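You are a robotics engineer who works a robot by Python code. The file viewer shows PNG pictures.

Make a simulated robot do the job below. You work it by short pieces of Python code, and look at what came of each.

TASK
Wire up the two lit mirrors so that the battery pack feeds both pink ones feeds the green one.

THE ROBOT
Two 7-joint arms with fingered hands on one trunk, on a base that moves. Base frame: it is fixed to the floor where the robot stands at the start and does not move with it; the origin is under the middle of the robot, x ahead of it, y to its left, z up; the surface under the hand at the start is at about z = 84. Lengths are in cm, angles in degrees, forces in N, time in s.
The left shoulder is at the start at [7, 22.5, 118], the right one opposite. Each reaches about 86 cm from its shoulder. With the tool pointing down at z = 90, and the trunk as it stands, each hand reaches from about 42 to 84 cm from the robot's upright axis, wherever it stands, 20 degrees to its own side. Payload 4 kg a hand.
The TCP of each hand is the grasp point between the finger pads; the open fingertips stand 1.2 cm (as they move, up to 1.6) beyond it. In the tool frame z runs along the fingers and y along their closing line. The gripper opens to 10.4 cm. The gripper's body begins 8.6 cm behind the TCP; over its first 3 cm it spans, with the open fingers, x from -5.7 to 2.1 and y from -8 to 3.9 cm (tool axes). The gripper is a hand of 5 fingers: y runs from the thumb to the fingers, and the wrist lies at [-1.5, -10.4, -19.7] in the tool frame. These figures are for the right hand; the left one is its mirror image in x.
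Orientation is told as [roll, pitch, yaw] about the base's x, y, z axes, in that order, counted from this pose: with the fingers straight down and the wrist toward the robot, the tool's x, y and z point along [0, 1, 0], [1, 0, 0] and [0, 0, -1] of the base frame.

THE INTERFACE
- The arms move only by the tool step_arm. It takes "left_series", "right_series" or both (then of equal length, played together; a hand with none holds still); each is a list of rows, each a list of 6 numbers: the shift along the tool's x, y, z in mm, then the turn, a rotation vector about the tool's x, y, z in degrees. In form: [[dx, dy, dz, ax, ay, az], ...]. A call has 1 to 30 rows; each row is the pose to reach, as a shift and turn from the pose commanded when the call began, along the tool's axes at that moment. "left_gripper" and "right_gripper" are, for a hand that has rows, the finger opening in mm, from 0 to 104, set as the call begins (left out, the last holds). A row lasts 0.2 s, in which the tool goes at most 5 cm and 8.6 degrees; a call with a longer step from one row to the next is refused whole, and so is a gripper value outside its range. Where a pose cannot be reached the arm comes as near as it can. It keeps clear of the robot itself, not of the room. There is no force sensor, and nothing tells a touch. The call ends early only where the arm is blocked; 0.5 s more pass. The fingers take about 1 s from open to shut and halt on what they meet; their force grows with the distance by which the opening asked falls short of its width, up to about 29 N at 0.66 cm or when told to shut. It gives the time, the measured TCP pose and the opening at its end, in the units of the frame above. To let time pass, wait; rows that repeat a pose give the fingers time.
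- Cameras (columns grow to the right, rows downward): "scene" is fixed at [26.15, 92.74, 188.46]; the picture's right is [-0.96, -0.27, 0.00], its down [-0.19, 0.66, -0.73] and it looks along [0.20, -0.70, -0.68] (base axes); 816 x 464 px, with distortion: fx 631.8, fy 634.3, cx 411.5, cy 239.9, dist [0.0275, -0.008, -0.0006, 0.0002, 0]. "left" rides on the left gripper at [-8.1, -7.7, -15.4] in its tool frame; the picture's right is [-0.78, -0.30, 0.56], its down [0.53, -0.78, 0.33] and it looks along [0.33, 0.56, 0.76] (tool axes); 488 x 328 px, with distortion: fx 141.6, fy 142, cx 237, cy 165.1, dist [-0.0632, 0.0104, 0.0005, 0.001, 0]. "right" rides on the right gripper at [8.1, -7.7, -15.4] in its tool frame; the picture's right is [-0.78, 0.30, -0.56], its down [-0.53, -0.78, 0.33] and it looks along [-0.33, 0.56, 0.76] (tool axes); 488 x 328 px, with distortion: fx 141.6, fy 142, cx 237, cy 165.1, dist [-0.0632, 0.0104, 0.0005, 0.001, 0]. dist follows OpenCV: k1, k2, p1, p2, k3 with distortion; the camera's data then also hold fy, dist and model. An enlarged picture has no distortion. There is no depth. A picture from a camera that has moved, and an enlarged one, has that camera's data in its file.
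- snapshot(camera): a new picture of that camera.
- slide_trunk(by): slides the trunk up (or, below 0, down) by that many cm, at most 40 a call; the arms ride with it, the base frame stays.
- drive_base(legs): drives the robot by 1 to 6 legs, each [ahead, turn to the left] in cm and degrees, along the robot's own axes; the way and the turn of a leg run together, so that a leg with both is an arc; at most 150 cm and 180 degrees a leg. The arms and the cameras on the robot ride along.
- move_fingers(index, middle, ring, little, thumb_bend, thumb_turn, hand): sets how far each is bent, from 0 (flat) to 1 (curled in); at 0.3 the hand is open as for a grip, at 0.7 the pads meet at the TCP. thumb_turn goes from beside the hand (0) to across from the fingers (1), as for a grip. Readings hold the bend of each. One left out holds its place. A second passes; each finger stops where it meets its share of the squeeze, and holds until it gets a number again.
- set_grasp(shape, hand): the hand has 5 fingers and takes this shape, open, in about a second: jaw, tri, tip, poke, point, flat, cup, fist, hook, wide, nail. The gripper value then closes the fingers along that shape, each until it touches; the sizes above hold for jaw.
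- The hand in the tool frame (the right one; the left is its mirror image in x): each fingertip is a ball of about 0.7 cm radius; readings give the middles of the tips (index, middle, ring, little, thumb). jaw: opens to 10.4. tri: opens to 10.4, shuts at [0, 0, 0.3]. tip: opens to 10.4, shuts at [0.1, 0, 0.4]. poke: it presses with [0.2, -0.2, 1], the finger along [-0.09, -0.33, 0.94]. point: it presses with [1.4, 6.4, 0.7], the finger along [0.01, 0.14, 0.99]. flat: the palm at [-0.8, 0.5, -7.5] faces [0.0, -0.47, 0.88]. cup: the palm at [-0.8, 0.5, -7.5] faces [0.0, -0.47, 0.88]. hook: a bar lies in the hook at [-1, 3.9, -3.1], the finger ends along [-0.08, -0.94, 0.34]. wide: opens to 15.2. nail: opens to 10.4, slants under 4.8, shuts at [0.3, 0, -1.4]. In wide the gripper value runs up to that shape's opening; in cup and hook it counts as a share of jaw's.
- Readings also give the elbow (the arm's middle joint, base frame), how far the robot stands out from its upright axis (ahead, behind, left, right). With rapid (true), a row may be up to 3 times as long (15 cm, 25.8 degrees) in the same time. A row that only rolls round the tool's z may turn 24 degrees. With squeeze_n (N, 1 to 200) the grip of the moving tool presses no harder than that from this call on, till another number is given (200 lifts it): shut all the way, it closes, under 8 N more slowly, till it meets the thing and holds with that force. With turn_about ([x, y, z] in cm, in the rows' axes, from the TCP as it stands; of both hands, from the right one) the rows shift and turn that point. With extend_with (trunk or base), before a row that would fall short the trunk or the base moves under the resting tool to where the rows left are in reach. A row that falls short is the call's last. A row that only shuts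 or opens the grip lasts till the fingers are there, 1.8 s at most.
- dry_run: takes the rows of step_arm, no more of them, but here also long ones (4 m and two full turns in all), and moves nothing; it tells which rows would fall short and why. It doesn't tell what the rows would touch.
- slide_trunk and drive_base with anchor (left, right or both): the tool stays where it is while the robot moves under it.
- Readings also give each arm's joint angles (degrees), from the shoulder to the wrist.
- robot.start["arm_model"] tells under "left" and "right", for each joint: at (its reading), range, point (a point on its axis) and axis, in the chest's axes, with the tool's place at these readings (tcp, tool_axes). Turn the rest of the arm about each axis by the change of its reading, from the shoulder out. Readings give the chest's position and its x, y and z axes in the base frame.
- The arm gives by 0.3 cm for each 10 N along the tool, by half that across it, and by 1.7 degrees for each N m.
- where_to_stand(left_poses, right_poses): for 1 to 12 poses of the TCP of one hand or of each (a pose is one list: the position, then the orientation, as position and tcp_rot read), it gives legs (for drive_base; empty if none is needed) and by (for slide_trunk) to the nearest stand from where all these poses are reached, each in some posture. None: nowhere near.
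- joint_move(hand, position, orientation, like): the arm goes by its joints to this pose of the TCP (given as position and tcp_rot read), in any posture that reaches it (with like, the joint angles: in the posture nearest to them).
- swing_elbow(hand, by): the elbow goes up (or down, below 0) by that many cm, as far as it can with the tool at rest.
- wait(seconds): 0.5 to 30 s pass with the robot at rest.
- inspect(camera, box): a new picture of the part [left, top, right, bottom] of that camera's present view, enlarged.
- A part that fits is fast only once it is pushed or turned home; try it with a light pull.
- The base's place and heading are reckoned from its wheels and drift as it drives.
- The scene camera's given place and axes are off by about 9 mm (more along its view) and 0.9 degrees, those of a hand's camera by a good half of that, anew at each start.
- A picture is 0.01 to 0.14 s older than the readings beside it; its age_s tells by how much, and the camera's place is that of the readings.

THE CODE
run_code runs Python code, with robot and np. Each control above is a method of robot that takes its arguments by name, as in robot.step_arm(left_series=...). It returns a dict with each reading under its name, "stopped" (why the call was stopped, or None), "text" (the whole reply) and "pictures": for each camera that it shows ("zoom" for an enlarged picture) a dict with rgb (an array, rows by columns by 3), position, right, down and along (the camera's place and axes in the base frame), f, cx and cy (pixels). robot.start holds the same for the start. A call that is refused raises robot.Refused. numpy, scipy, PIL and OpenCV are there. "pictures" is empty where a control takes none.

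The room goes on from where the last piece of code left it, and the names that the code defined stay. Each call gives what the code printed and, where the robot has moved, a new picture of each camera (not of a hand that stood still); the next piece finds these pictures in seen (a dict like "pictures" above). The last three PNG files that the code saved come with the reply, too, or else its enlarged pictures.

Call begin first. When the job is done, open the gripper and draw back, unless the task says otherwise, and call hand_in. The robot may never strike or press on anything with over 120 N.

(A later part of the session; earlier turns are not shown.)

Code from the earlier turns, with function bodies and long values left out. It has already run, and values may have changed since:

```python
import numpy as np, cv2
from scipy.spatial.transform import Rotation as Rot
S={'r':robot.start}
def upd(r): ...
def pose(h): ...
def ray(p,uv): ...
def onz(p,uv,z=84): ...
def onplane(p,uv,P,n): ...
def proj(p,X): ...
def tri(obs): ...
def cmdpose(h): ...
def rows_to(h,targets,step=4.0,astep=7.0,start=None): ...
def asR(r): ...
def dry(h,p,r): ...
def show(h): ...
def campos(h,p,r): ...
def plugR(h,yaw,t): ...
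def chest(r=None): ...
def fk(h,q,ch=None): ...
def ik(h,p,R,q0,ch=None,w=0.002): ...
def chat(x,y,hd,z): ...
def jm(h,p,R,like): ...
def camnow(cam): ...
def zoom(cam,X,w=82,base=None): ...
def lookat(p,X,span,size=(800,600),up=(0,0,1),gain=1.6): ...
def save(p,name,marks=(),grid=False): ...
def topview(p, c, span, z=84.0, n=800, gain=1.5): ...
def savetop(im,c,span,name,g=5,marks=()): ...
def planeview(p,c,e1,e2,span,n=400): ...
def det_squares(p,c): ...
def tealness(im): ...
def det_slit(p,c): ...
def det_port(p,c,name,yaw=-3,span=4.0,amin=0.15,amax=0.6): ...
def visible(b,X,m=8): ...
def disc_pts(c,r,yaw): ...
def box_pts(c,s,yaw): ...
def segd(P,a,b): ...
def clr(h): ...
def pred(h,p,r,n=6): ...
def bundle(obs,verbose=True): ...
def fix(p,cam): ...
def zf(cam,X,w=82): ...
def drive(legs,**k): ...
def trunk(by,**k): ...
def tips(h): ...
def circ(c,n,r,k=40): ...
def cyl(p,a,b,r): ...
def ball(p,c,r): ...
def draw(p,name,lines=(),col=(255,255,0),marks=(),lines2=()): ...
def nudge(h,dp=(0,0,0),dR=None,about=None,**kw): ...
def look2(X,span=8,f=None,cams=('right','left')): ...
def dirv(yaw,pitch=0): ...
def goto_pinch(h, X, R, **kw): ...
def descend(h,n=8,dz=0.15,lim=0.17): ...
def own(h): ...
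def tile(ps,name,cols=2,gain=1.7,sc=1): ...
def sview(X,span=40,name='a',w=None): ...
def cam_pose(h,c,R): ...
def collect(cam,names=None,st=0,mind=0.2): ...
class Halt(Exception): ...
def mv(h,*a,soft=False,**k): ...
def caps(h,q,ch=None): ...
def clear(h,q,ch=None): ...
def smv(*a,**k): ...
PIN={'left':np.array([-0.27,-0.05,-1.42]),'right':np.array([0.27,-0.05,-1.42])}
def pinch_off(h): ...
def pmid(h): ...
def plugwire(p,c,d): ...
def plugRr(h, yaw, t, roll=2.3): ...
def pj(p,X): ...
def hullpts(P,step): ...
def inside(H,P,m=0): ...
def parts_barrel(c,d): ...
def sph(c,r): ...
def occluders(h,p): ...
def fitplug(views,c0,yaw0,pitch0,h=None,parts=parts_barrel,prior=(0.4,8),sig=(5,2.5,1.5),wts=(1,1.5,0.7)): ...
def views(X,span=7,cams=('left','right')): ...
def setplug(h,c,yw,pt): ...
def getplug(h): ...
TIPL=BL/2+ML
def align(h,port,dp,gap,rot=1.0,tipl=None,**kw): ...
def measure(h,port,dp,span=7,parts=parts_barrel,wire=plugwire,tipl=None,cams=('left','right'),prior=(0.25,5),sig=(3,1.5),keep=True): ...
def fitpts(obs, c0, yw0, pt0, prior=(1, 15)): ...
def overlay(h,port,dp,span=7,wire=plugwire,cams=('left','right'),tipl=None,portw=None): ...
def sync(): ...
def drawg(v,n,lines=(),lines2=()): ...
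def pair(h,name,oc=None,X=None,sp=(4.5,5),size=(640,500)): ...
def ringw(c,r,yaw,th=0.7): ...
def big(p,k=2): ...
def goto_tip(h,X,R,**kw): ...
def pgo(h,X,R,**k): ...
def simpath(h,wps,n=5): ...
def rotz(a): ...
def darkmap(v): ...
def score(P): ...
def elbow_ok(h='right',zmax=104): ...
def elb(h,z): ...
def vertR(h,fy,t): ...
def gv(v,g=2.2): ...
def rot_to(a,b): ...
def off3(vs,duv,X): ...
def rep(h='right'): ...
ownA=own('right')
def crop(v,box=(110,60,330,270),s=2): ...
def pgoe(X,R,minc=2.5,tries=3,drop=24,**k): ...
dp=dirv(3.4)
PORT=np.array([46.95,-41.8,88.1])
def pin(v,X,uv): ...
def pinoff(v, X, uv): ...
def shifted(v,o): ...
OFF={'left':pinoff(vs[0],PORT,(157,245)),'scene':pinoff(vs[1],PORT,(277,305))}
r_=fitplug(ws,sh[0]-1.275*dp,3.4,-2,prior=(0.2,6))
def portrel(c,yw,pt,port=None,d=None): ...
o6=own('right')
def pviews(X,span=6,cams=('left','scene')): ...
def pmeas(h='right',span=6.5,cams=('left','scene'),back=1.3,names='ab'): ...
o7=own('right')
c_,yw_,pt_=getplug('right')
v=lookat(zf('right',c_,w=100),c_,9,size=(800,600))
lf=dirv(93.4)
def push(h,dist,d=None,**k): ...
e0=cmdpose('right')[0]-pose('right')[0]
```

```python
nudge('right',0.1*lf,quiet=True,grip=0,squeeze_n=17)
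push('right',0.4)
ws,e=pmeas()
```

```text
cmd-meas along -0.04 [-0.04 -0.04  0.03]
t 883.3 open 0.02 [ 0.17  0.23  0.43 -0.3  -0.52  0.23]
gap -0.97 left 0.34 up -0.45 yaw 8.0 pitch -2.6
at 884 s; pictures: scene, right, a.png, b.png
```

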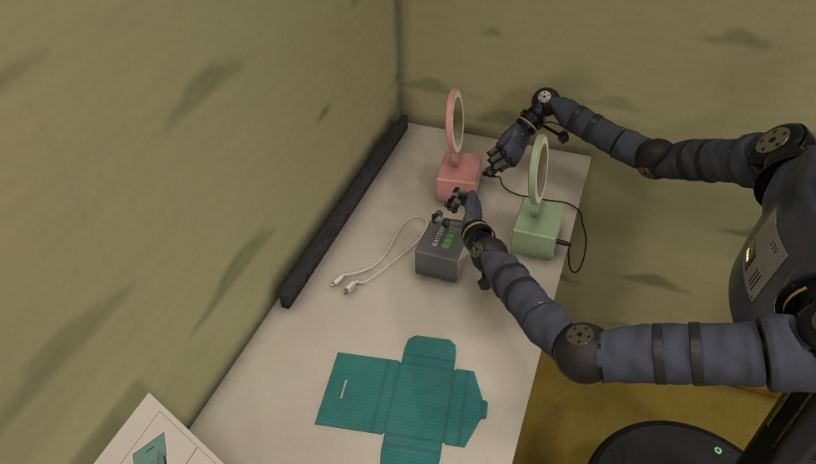

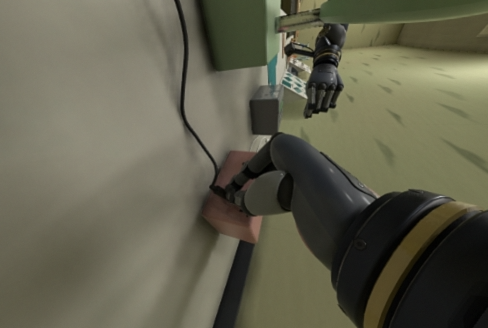

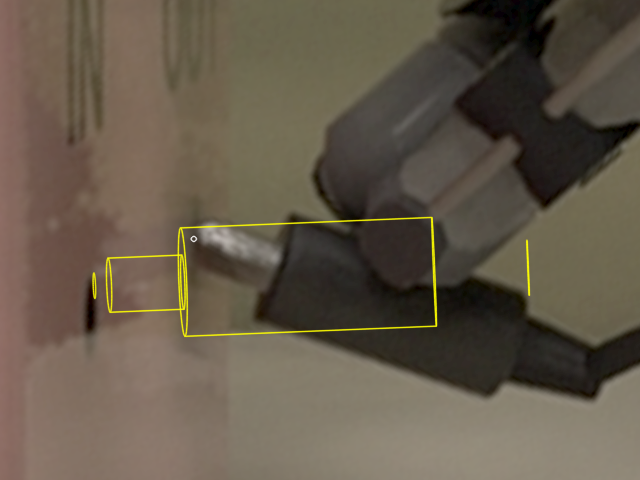

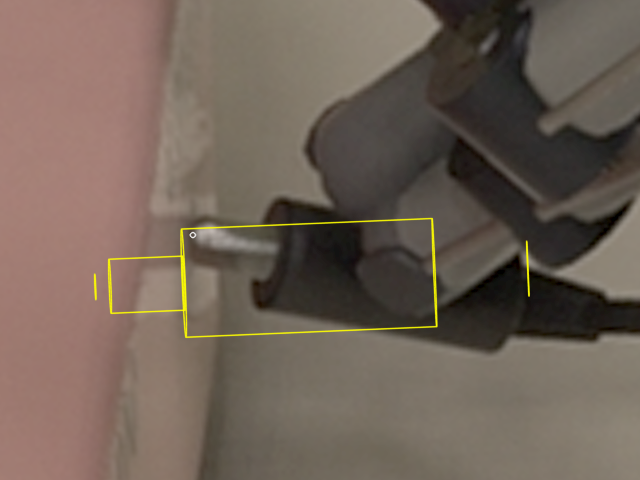

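```python
ws=pviews(PORT-2.5*dp-[0,0,1],span=12)
v=lookat(zf('right',PORT-3*dp-[0,0,1],w=120),PORT-3*dp-[0,0,1],12,size=(640,480))
tile(ws+[v,own('right')][:1]+[ws[0]],'a')
print(tips('right'),S['r']['right_bend'])
```

```text
[[ 44.69 -41.51  88.31]
 [ 41.61 -42.3   93.39]
 [ 42.33 -42.68  95.06]
 [ 42.78 -42.76  96.18]
 [ 44.97 -42.24  88.77]] [0.7, 0.98, 1.0, 1.0, 0.7, 1.0]
at 884 s; pictures: a.png
```

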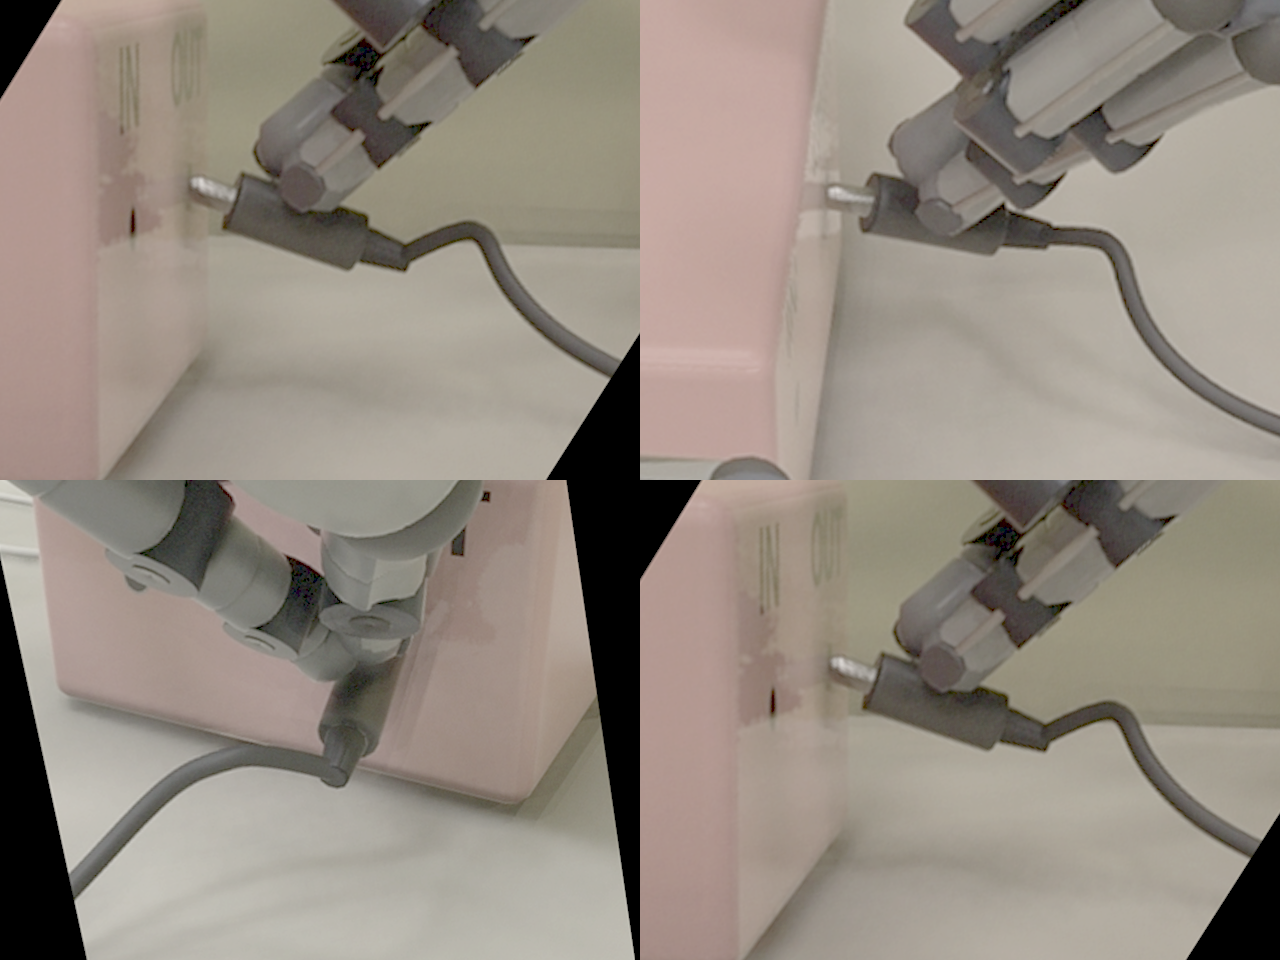

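```python
p_,R_=cmdpose('right'); mv('right',p_,R_,grip=24,squeeze_n=200,hold=5,quiet=True); rep()
ws=pviews(PORT-2.5*dp-[0,0,1],span=12)
v=lookat(zf('right',PORT-3*dp-[0,0,1],w=120),PORT-3*dp-[0,0,1],12,size=(640,480))
tile(ws+[v],'a',cols=3)
```

```text
t 885.8 open 2.55 [ 0.05  1.78  0.44 -0.02 -2.01  0.37]
at 886 s; pictures: scene, right, a.png
```

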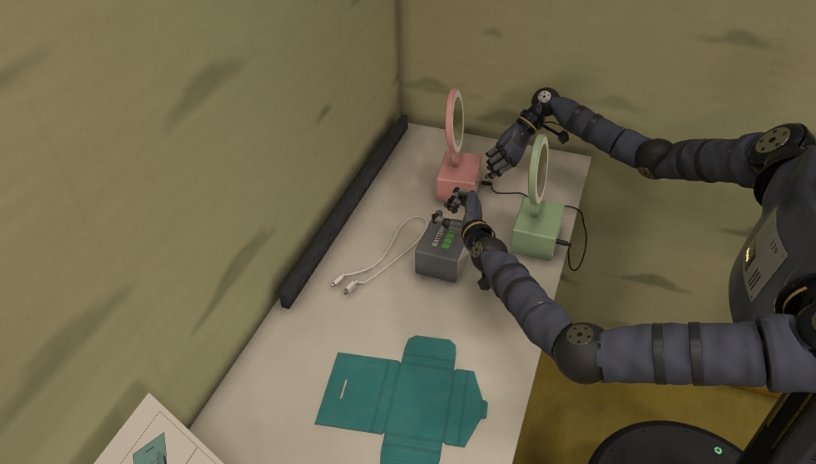

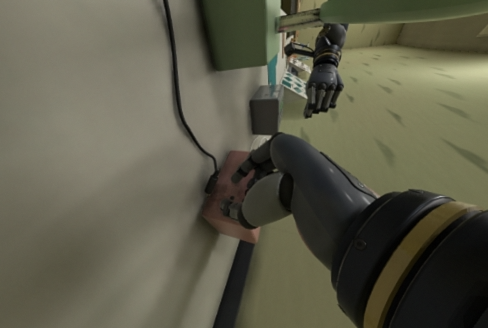

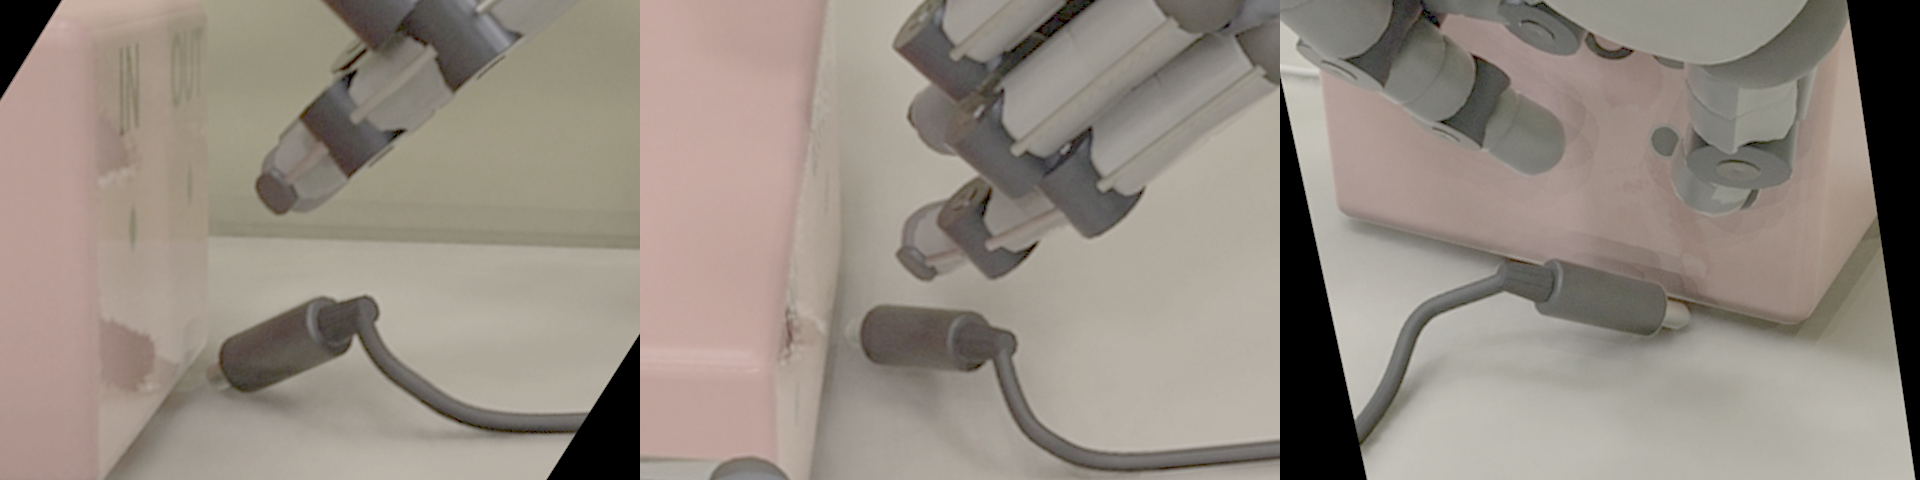

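```python
upd(robot.wait(seconds=3))
X0=np.array([44.8,-41,85.3])
ws=pviews(X0,span=8)+[lookat(zf('right',X0,w=82),X0,8,size=(640,480))]
for v,n in zip(ws,'abc'): drawg(v,n)
```

```text
at 889 s; pictures: scene, a.png, b.png, c.png
```

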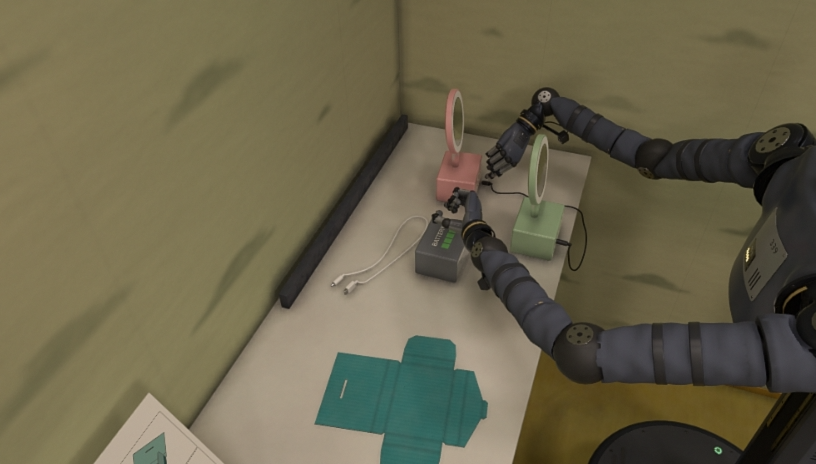

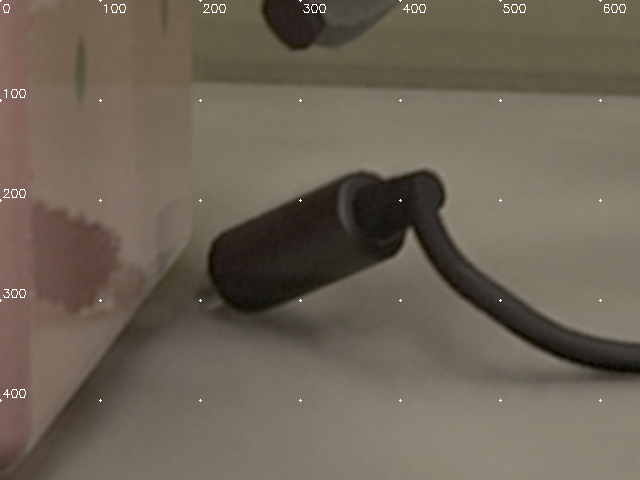

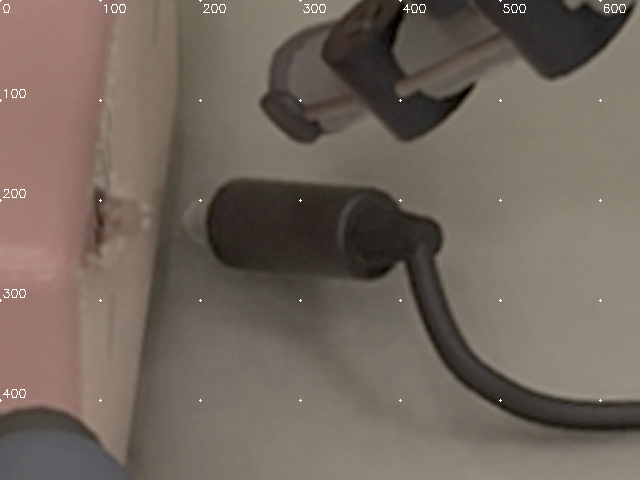

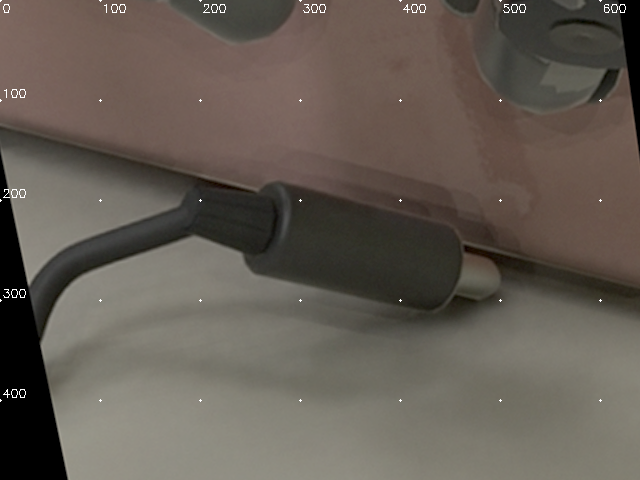

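```python
A=tri([(ws[0],(428,193)),(ws[1],(426,237)),(ws[2],(190,208))]); B=tri([(ws[0],(200,288)),(ws[1],(187,222)),(ws[2],(497,281))]); print(A,B)
dd=B[0]-A[0]; print(np.linalg.norm(dd)); dd/=np.linalg.norm(dd)
yw_,pt_=np.degrees(np.arctan2(dd[1],dd[0])),np.degrees(np.arcsin(dd[2]))
r_=fitplug(ws,(A[0]+B[0])/2,yw_,pt_,prior=(0.2,5)); print(r_,yw_,pt_)
for v,n in zip(ws,'abc'): draw(v,n,lines=plugwire(v,r_[0],dirv(r_[1],r_[2])))
Cq,dq=r_[0],dirv(r_[1],r_[2])
def holdR(h,d,t,roll=0):
    # hand for a plug pointing along d (any pitch), leaning back t, rolled about the plug
    yw=np.degrees(np.arctan2(d[1],d[0])); return Rot.from_rotvec(np.array(d)*np.radians(roll)).as_matrix()@rot_to(dirv(yw),d)@plugR(h,yw,t)
for t in (38,50,58):
    for roll in (0,15):
        R_=holdR('right',dq,t,roll); print(t,roll,pred('right',Cq-0.6*dq-R_@PIN['right'],R_))
```

```text
(array([ 43.35, -40.12,  86.12]), [0.05, 0.04, 0.02]) (array([ 46.67, -42.55,  84.29]), [0.06, 0.06, 0.02])
4.505832831991891
(array([ 45.03, -41.38,  85.18]), np.float64(-34.884478749312684), np.float64(-24.058224969894727), np.float64(184.4397506450612)) -36.258002287386425 -23.991644699684944
38 0 ((-0.4, 'knuck', 'pbase'), array([ 44.,  35.,  -4.,  55.,  60., -78., -76.]), np.float64(0.0), array([  6.71, -38.07, 100.72]))
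38 15 ((-0.5, 'pip', 'pbase'), array([ 36.,  35.,   5.,  58.,  68., -72., -76.]), np.float64(0.0), array([  4.16, -38.19,  98.32]))
50 0 ((-0.5, 'pip', 'pbase'), array([ 33.,  35.,   1.,  69.,  55., -70., -77.]), np.float64(0.0), array([  3.2 , -37.94,  97.32]))
50 15 ((-0.5, 'pip', 'pbase'), array([ 27.,  32.,  10.,  71.,  63., -64., -77.]), np.float64(0.0), array([  0.96, -37.09,  95.09]))
58 0 ((-0.5, 'pip', 'pbase'), array([ 28.,  33.,   4.,  76.,  52., -65., -79.]), np.float64(0.0), array([  1.13, -37.26,  95.32]))
58 15 ((-0.1, 'pip', 'pbase'), array([ 22.,  29.,  13.,  77.,  58., -58., -79.]), np.float64(0.0), array([ -0.78, -35.72,  93.19]))
at 889 s; pictures: a.png, b.png, c.png
```

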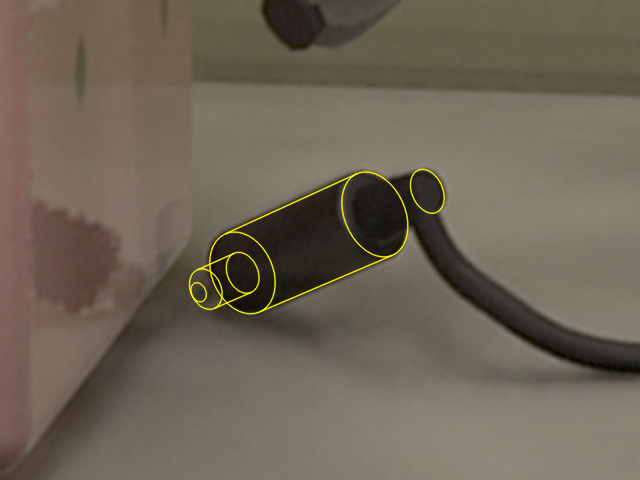

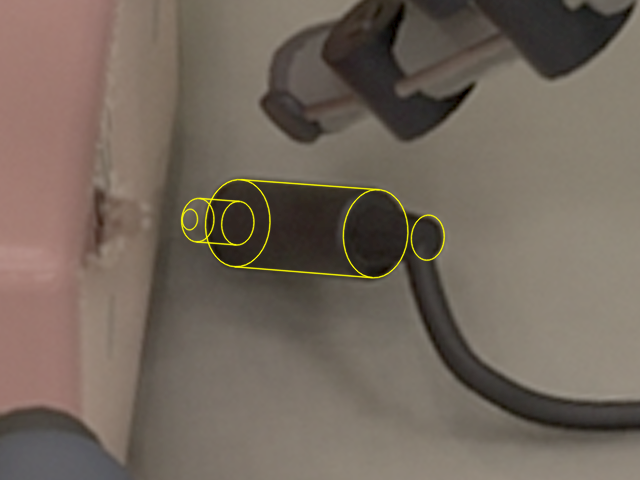

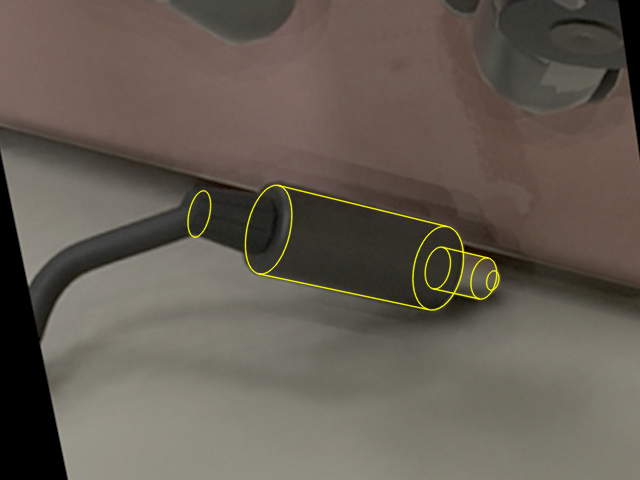

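```python
X0=np.array([44.5,-40.5,90.5])
ws=pviews(X0,span=18)
p_,R_=pose('right')
pts_=[p_+R_@np.array(v) for v in ([0.5,4,-3.2],[-4.3,3,-4.5],[1,3,-7],[-4.5,3,-7])]+list(tips('right'))
for v,n in zip(ws,'ab'): draw(v,n,marks=pts_)
print(np.round([(PORT-q)@dp for q in pts_],2),pmid('right'))
```

```text
[4.99 2.26 7.87 3.77 2.18 4.94 4.26 3.76 2.09] [ 44.77 -41.84  88.46]
at 889 s; pictures: a.png, b.png
```

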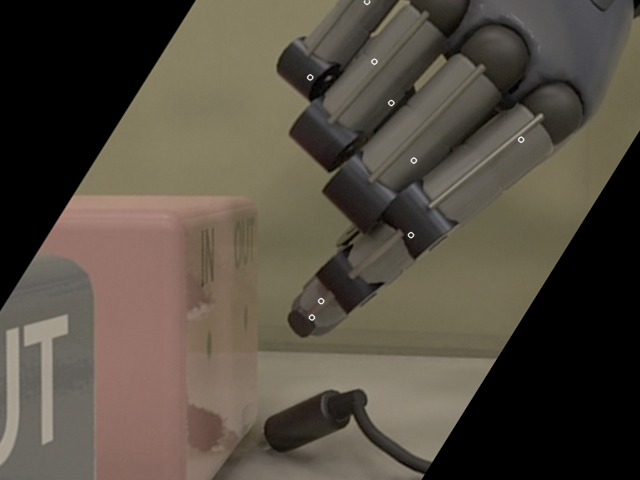

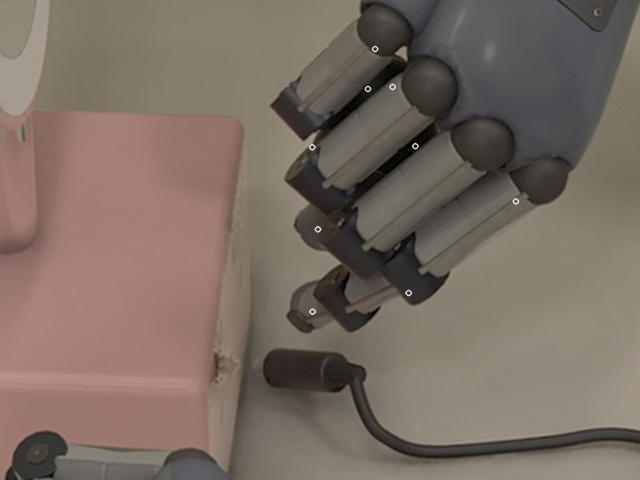

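```python
PIPS=[]
for a,b in [((305,68),(298,112)),((320,135),(312,180)),((355,195),(352,245)),((425,218),(412,275)),((343,280),(345,298))]:
    q,e_=tri([(ws[0],a),(ws[1],b)]); PIPS.append((q-p_)@R_); print(np.round(PIPS[-1],2),e_,round((PORT-q)@dp,2))
PPq=Cq-0.55*dq; print(PPq,(PORT-PPq)@dp)
for yw in (-35,-25,-15,-5):
    for t in (42,48,54):
        R2=plugR('right',yw,t); Q=[PPq+R2@(q-PIN['right']) for q in PIPS]
        camz=(PPq+R2@(np.array([8.1,-7.7,-15.4])-PIN['right']))[2]-84.2
        print(yw,t,'face dist',np.round([(PORT-q)@dp for q in Q],1),'z',np.round([q[2] for q in Q],1),'cam h %.1f'%camz)
```

```text
[-4.76  1.79 -4.52] [0.1, 0.1] 1.9
[-3.19  2.41 -3.42] [0.13, 0.13] 2.35
[-1.32  3.22 -2.93] [0.05, 0.05] 3.43
[ 0.39  3.77 -3.68] [0.14, 0.14] 5.22
[ 0.02  2.59 -1.01] [0.02, 0.02] 3.14
[ 44.61 -41.09  85.4 ] 2.2900811439587927
-35 42 face dist [0.9 0.8 1.2 2.2 1.3] z [92.2 90.4 88.7 88.2 86.4] cam h 7.5
-35 48 face dist [1.4 1.2 1.4 2.4 1.4] z [92.2 90.3 88.6 87.8 86.3] cam h 5.7
-35 54 face dist [2.  1.6 1.7 2.6 1.5] z [92.1 90.2 88.4 87.5 86.2] cam h 3.9
-25 42 face dist [1.1 1.2 1.8 3.1 1.8] z [92.2 90.4 88.7 88.2 86.4] cam h 7.5
-25 48 face dist [1.8 1.7 2.1 3.3 1.9] z [92.2 90.3 88.6 87.8 86.3] cam h 5.7
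-25 54 face dist [2.4 2.1 2.3 3.5 2. ] z [92.1 90.2 88.4 87.5 86.2] cam h 3.9
-15 42 face dist [1.4 1.6 2.4 3.9 2.3] z [92.2 90.4 88.7 88.2 86.4] cam h 7.5
-15 48 face dist [2.1 2.1 2.7 4.1 2.4] z [92.2 90.3 88.6 87.8 86.3] cam h 5.7
-15 54 face dist [2.8 2.6 3.  4.4 2.5] z [92.1 90.2 88.4 87.5 86.2] cam h 3.9
-5 42 face dist [1.7 2.1 3.  4.7 2.8] z [92.2 90.4 88.7 88.2 86.4] cam h 7.5
-5 48 face dist [2.4 2.6 3.3 4.9 2.9] z [92.2 90.3 88.6 87.8 86.3] cam h 5.7
-5 54 face dist [3.1 3.1 3.6 5.2 3. ] z [92.1 90.2 88.4 87.5 86.2] cam h 3.9
at 889 s; pictures: none, as the robot has not moved
```

```python
Rq=plugR('right',-24,48)
nudge('right',-1.5*dp,quiet=True)
print(pred('right',PPq+[-1,0.4,2.5]-Rq@PIN['right'],Rq))
goto_pinch('right',PPq+[-1,0.4,2.5],Rq,step=1.0,astep=4)
print(clr('right'))
goto_pinch('right',PPq+[-0.4,0.2,1.0],Rq,step=0.5)
print(pmid('right')-PPq)
def tri3(X0,span=8):
    return pviews(X0,span=span)+[lookat(zf('right',X0,w=82),X0,span,size=(640,480))]
ws=tri3(PPq+[0,0,1],10)
for v,n in zip(ws,'abc'): draw(v,n,lines=plugwire(v,Cq,dq),marks=[pmid('right'),tips('right')[0],tips('right')[4]])
```

```text
((2.3, 'pip', 'pbase'), array([ 20.,  33.,  10.,  84.,  60., -61., -98.]), np.float64(0.0), array([ -2.2 , -37.29,  93.69]))
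right [43.56, -40.42, 88.24] [-48.1, -0.1, 66.1] open 2.55 J [19.6, 33.9, 9.2, 84.0, 61.1, -60.2, -97.2] el [-2.36, -37.96, 93.85] t 891.3 stop None
[(2.4, 'pip', 'pbase'), (2.8, 'tips', 'pbase'), (4.1, 'knuck', 'pbase')]
right [43.8, -40.86, 86.55] [-48.0, 0.0, 66.2] open 2.55 J [19.7, 33.2, 8.8, 80.8, 62.1, -58.4, -100.3] el [-2.11, -37.36, 93.65] t 892.5 stop None
[-0.63  0.04  0.89]
at 893 s; pictures: scene, right, a.png, b.png, c.png
```

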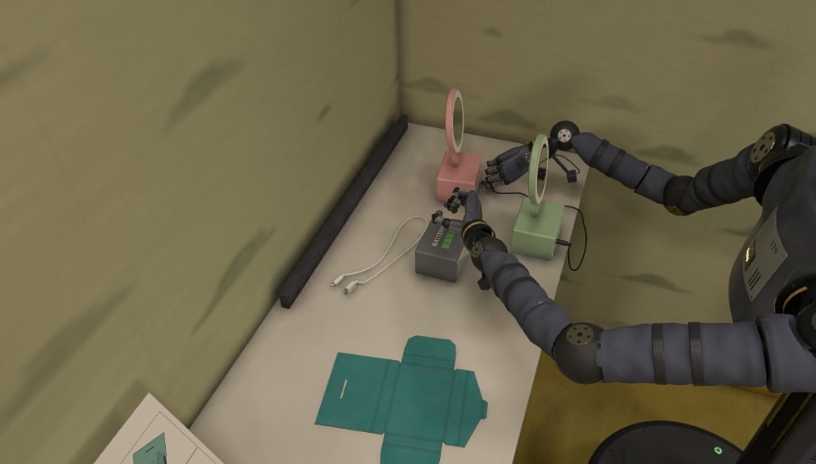

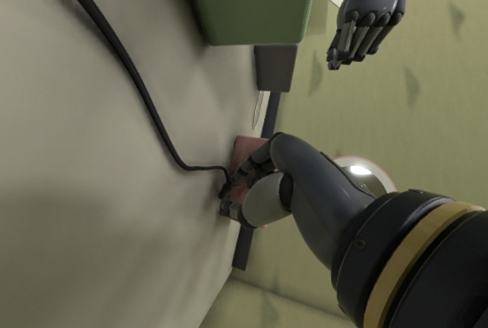

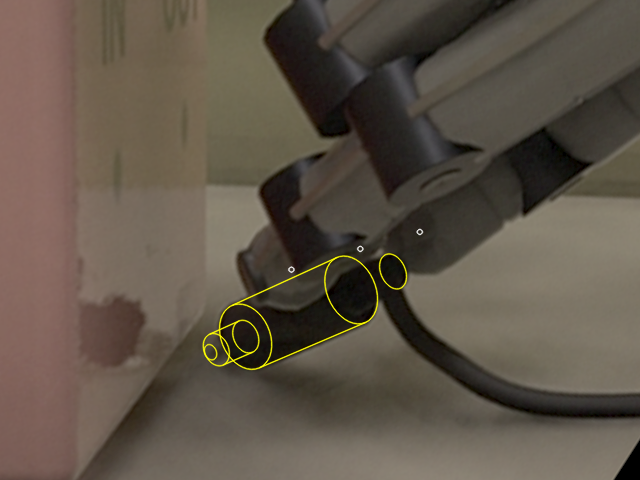

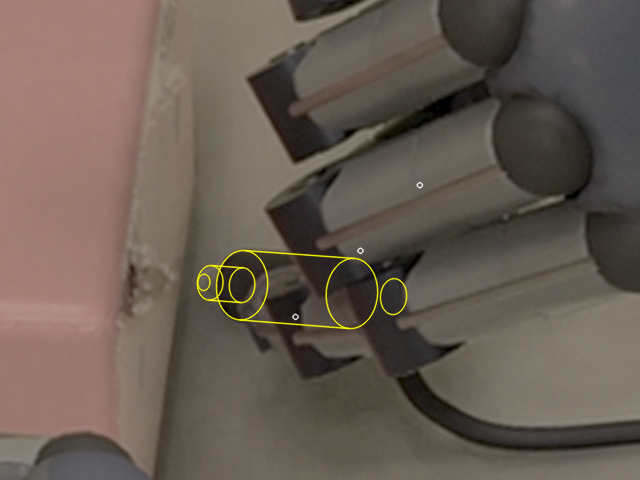

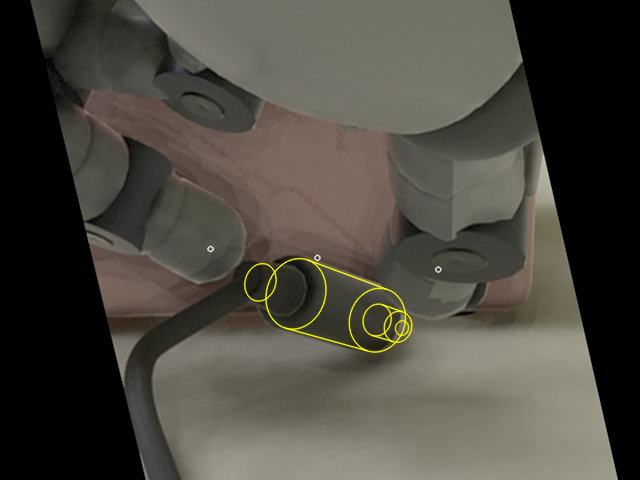

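```python
goto_pinch('right',PPq+[0.03,0.08,-0.03],Rq,step=0.3)
print(pmid('right')-PPq)
ws=tri3(PPq+[0,0,0.5],8)
for v,n in zip(ws,'abc'): draw(gv(v,1.3),n,lines=plugwire(v,Cq,dq),marks=[pmid('right'),tips('right')[0],tips('right')[4],PPq])
```

```text
right [44.59, -40.64, 85.67] [-48.0, 0.0, 66.2] open 2.55 J [21.0, 32.6, 7.9, 78.3, 62.1, -57.3, -101.8] el [-1.64, -37.12, 93.91] t 893.8 stop None
[0.16 0.26 0.01]
at 894 s; pictures: scene, right, a.png, b.png, c.png
```

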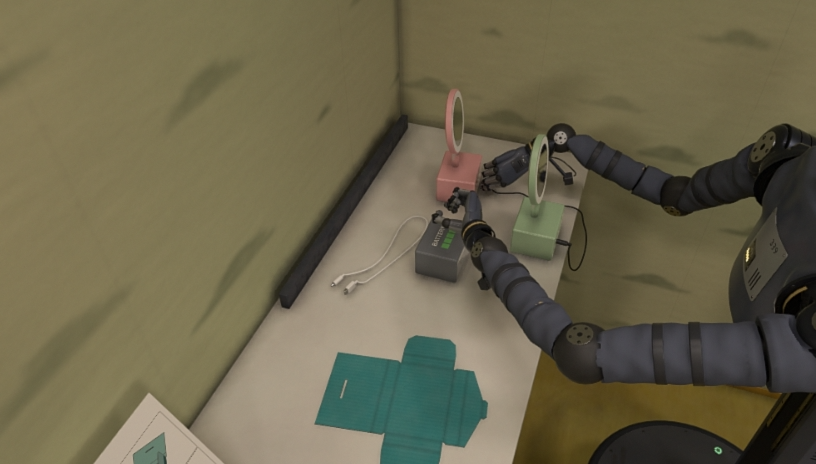

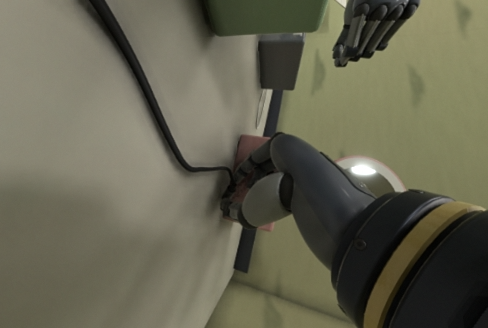

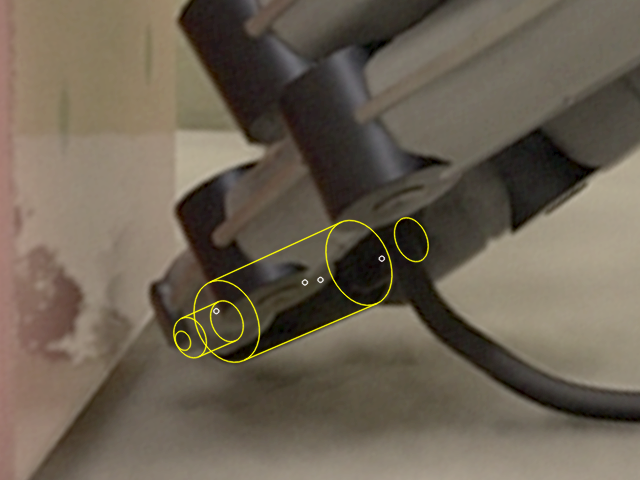

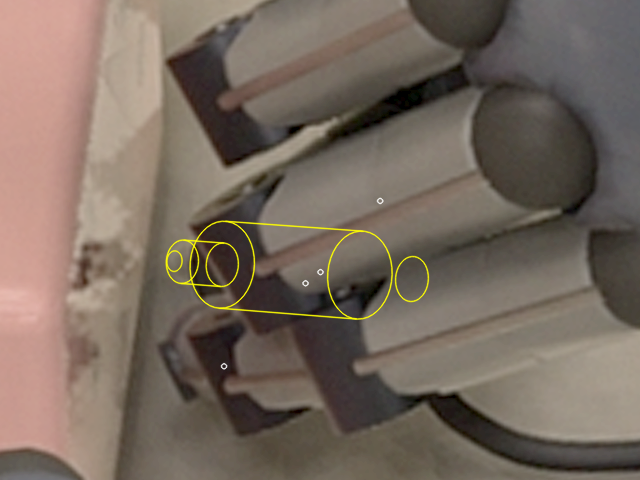

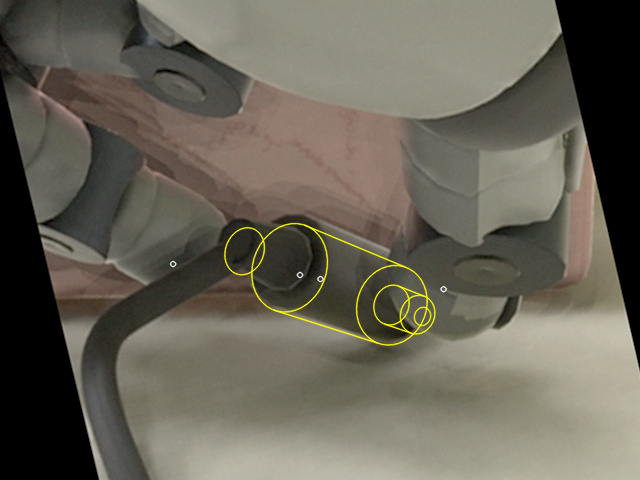

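```python
nudge('right',0.15*dirv(-114),quiet=True)
p_,R_=cmdpose('right'); mv('right',p_,R_,grip=0,squeeze_n=6,hold=7,quiet=True); rep()
oa=own('right')
nudge('right',-2.5*dp+[0,0,0.6],step=0.6,quiet=True); rep()
ob=own('right'); tile([crop(o) for o in (ownA,oa,ob)],'c',cols=3)
ws=tri3(pmid('right'),8)
for v,n in zip(ws[:2],'ab'): draw(gv(v,1.3),n,marks=[pmid('right'),tips('right')[0],tips('right')[4]])
```

```text
t 897.0 open 0.93 [ 0.12  0.94  0.44 -0.05 -1.23  0.33]
t 898.4 open 0.82 [ 0.12  0.94  0.44 -0.01 -1.29  0.33]
at 898 s; pictures: scene, right, c.png, a.png, b.png
```

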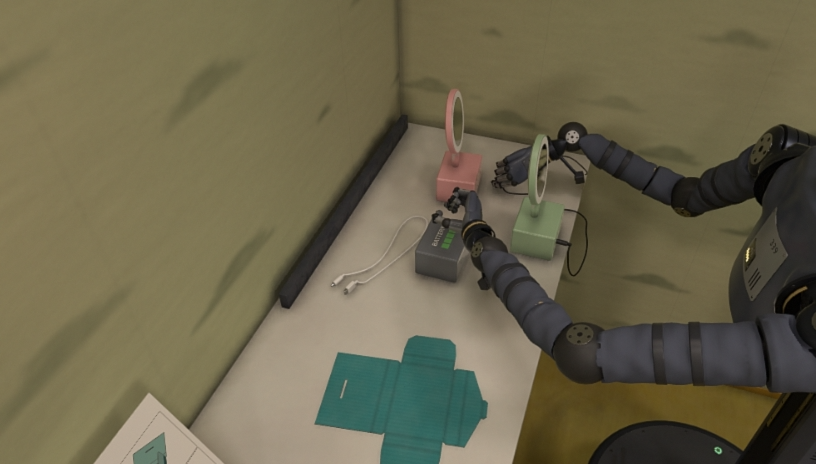

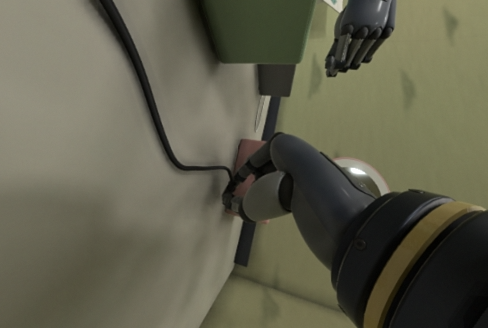

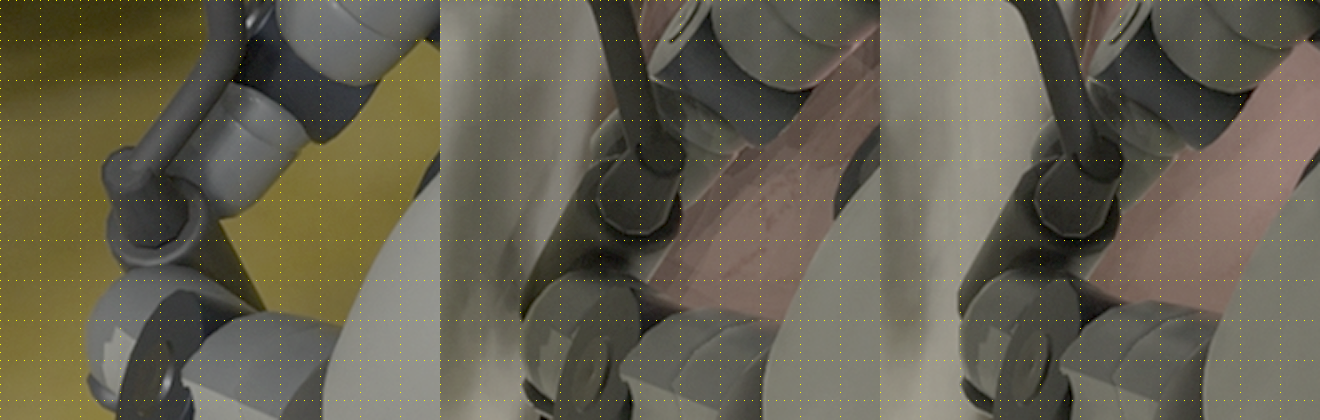

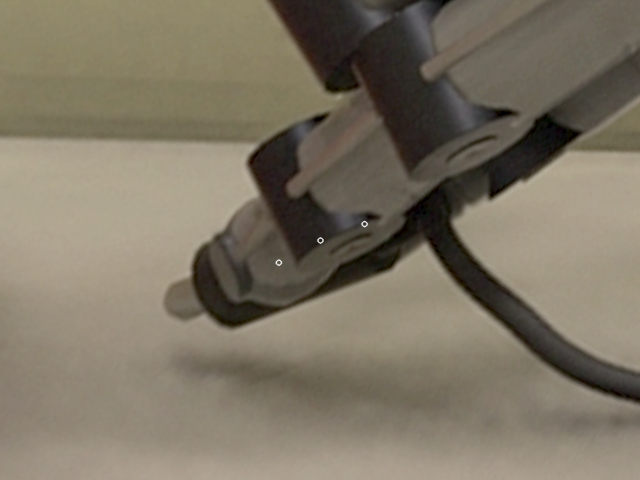

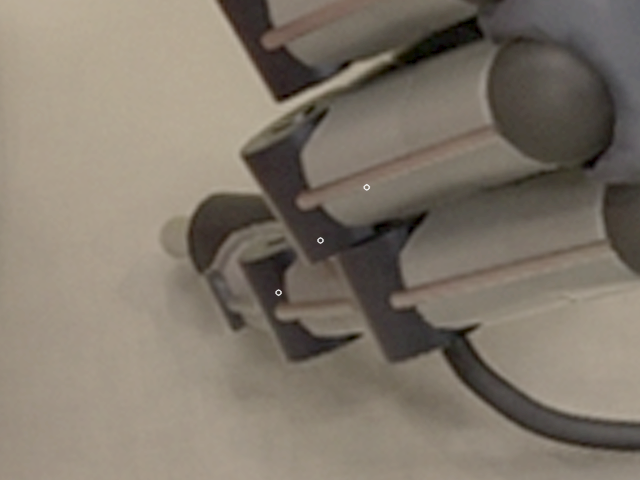

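```python
Xh=np.array([41.0,-41.9,86.3])
goto_pinch('right',Xh,plugR('right',3.4,40),step=0.6,astep=4); rep(); print(clr('right'))
def seat(h='right',guess=None,span=8,names='abc',cams=('left','scene'),useown=True):
    pm=pmid(h); ws=pviews(pm+[0.5,0,-0.3],span=span,cams=cams)
    vo=lookat(zf(h,pm,w=82),pm,span,size=(640,480))
    if guess is None: guess=getplug(h)
    r_=fitplug(ws,*guess,prior=(0.3,8)); setplug(h,*r_[:3])
    c_,d_=r_[0],dirv(r_[1],r_[2]); R_=pose(h)[1]; dt=R_.T@d_; n_=np.cross(R_[:,1],d_)*(1 if h=='right' else -1); n_/=np.linalg.norm(n_)
    print('plug',np.round(c_,2),'yaw %.1f pitch %.1f'%(r_[1],r_[2]),'t %.1f'%np.degrees(np.arctan2(dt[2],abs(dt[0]))),'along %.2f out %.2f side %.2f'%((c_-pm)@d_,(c_-pm)@n_,(c_-pm)@R_[:,1]),np.round(n_,2))
    for v,n in zip(ws+[vo],names): draw(gv(v,1.3),n,lines=plugwire(v,c_,d_),marks=[pm,tips(h)[0],tips(h)[4]])
    return ws+[vo]
ws=seat(guess=(pmid('right')+0.55*dirv(0,-32),0,-32))
```

```text
right [40.92, -41.7, 86.75] [-40.0, 0.0, 93.5] open 0.78 J [32.3, 41.1, 3.3, 60.3, 82.1, -83.9, -126.6] el [1.53, -40.91, 99.11] t 900.5 stop None
t 900.5 open 0.78 [ 0.12  0.94  0.44 -0.01 -1.29  0.33]
[(4.4, 'fore', 'rwall'), (4.9, 'pip', 'pbase'), (5.3, 'knuck', 'table')]
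plug [ 41.47 -42.09  85.98] yaw -1.8 pitch -28.3 t 68.4 along 0.53 out 0.27 side -0.32 [-0.47 -0.03 -0.88]
at 900 s; pictures: scene, right, a.png, b.png, c.png
```

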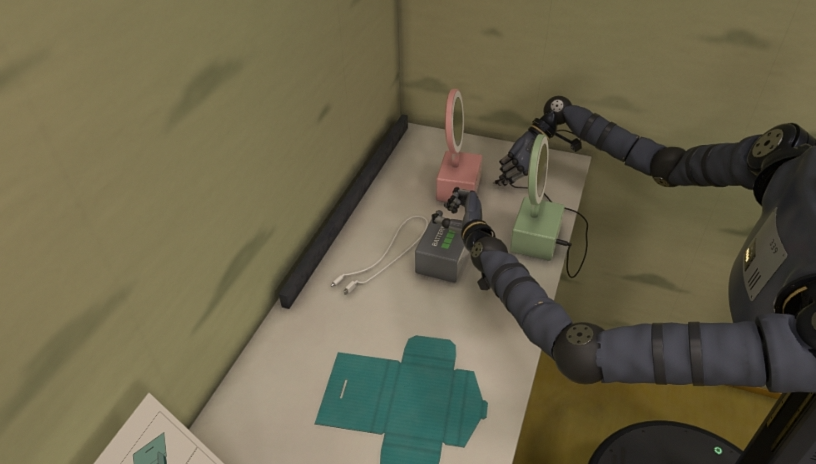

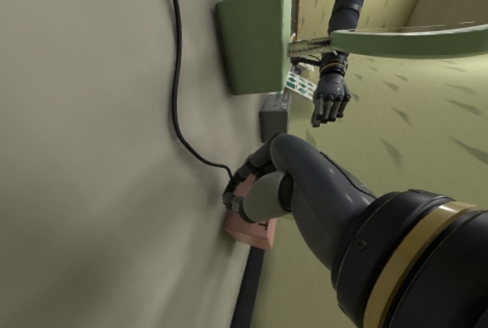

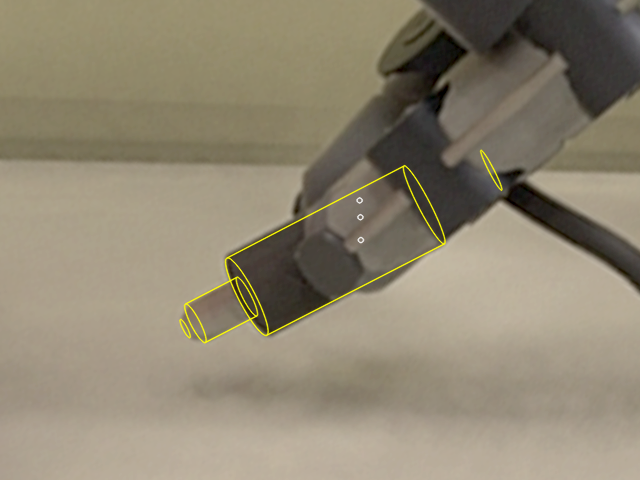

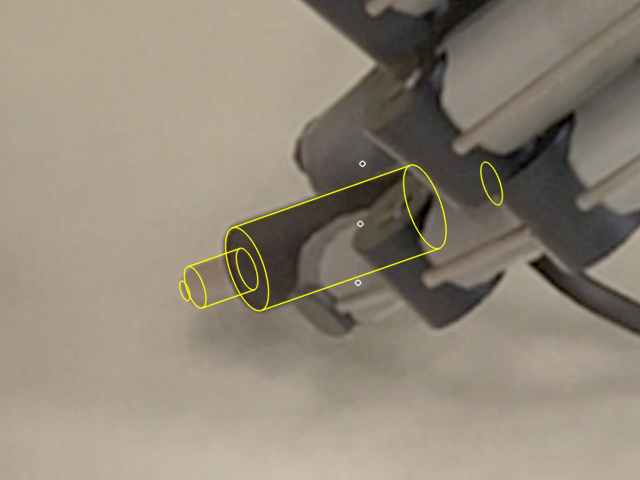

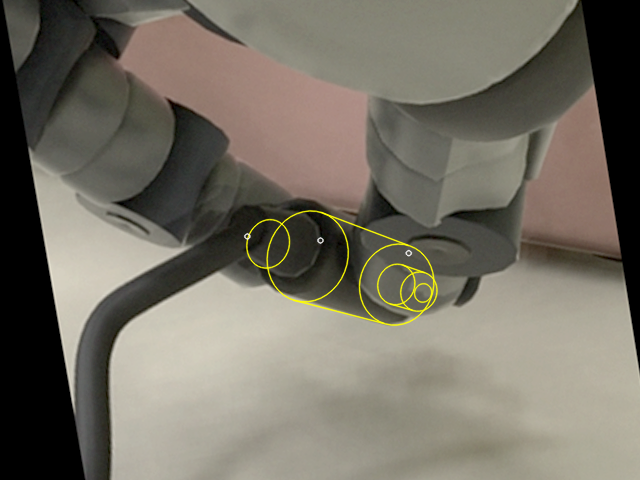

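```python
Rt=plugRr('right',3.4,45,roll=4)
goto_pinch('right',(41,-41.9,85.9),Rt,step=0.4,astep=3,grip=0,squeeze_n=4.5); rep(); print(clr('right'))
goto_pinch('right',(41.0,-41.9,85.15),Rt,step=0.12); rep(); print(pmid('right'))
ws=seat(guess=(pmid('right')+0.55*dirv(0,-10)-[0,0,0.2],0,-10))
```

```text
right [40.74, -41.87, 86.18] [-44.8, -3.9, 93.3] open 0.86 J [29.5, 39.9, 7.4, 59.1, 86.1, -82.5, -131.5] el [0.57, -40.44, 98.03] t 901.6 stop None
t 901.6 open 0.86 [ 0.12  0.94  0.44 -0.01 -1.29  0.33]
[(3.2, 'fore', 'rwall'), (4.1, 'wrist', 'rwall'), (4.5, 'knuck', 'table')]
right [40.85, -41.89, 85.22] [-45.3, -4.0, 93.3] open 0.92 J [29.2, 39.3, 7.6, 57.9, 86.2, -81.8, -133.3] el [0.76, -40.21, 97.57] t 903.4 stop None
t 903.4 open 0.92 [ 0.12  0.94  0.44 -0.02 -1.09  0.18]
[ 41.08 -41.96  84.95]
plug [ 41.46 -41.93  84.88] yaw -0.6 pitch -8.9 t 53.9 along 0.38 out 0.00 side -0.00 [-0.15  0.06 -0.99]
at 904 s; pictures: scene, right, a.png, b.png, c.png
```

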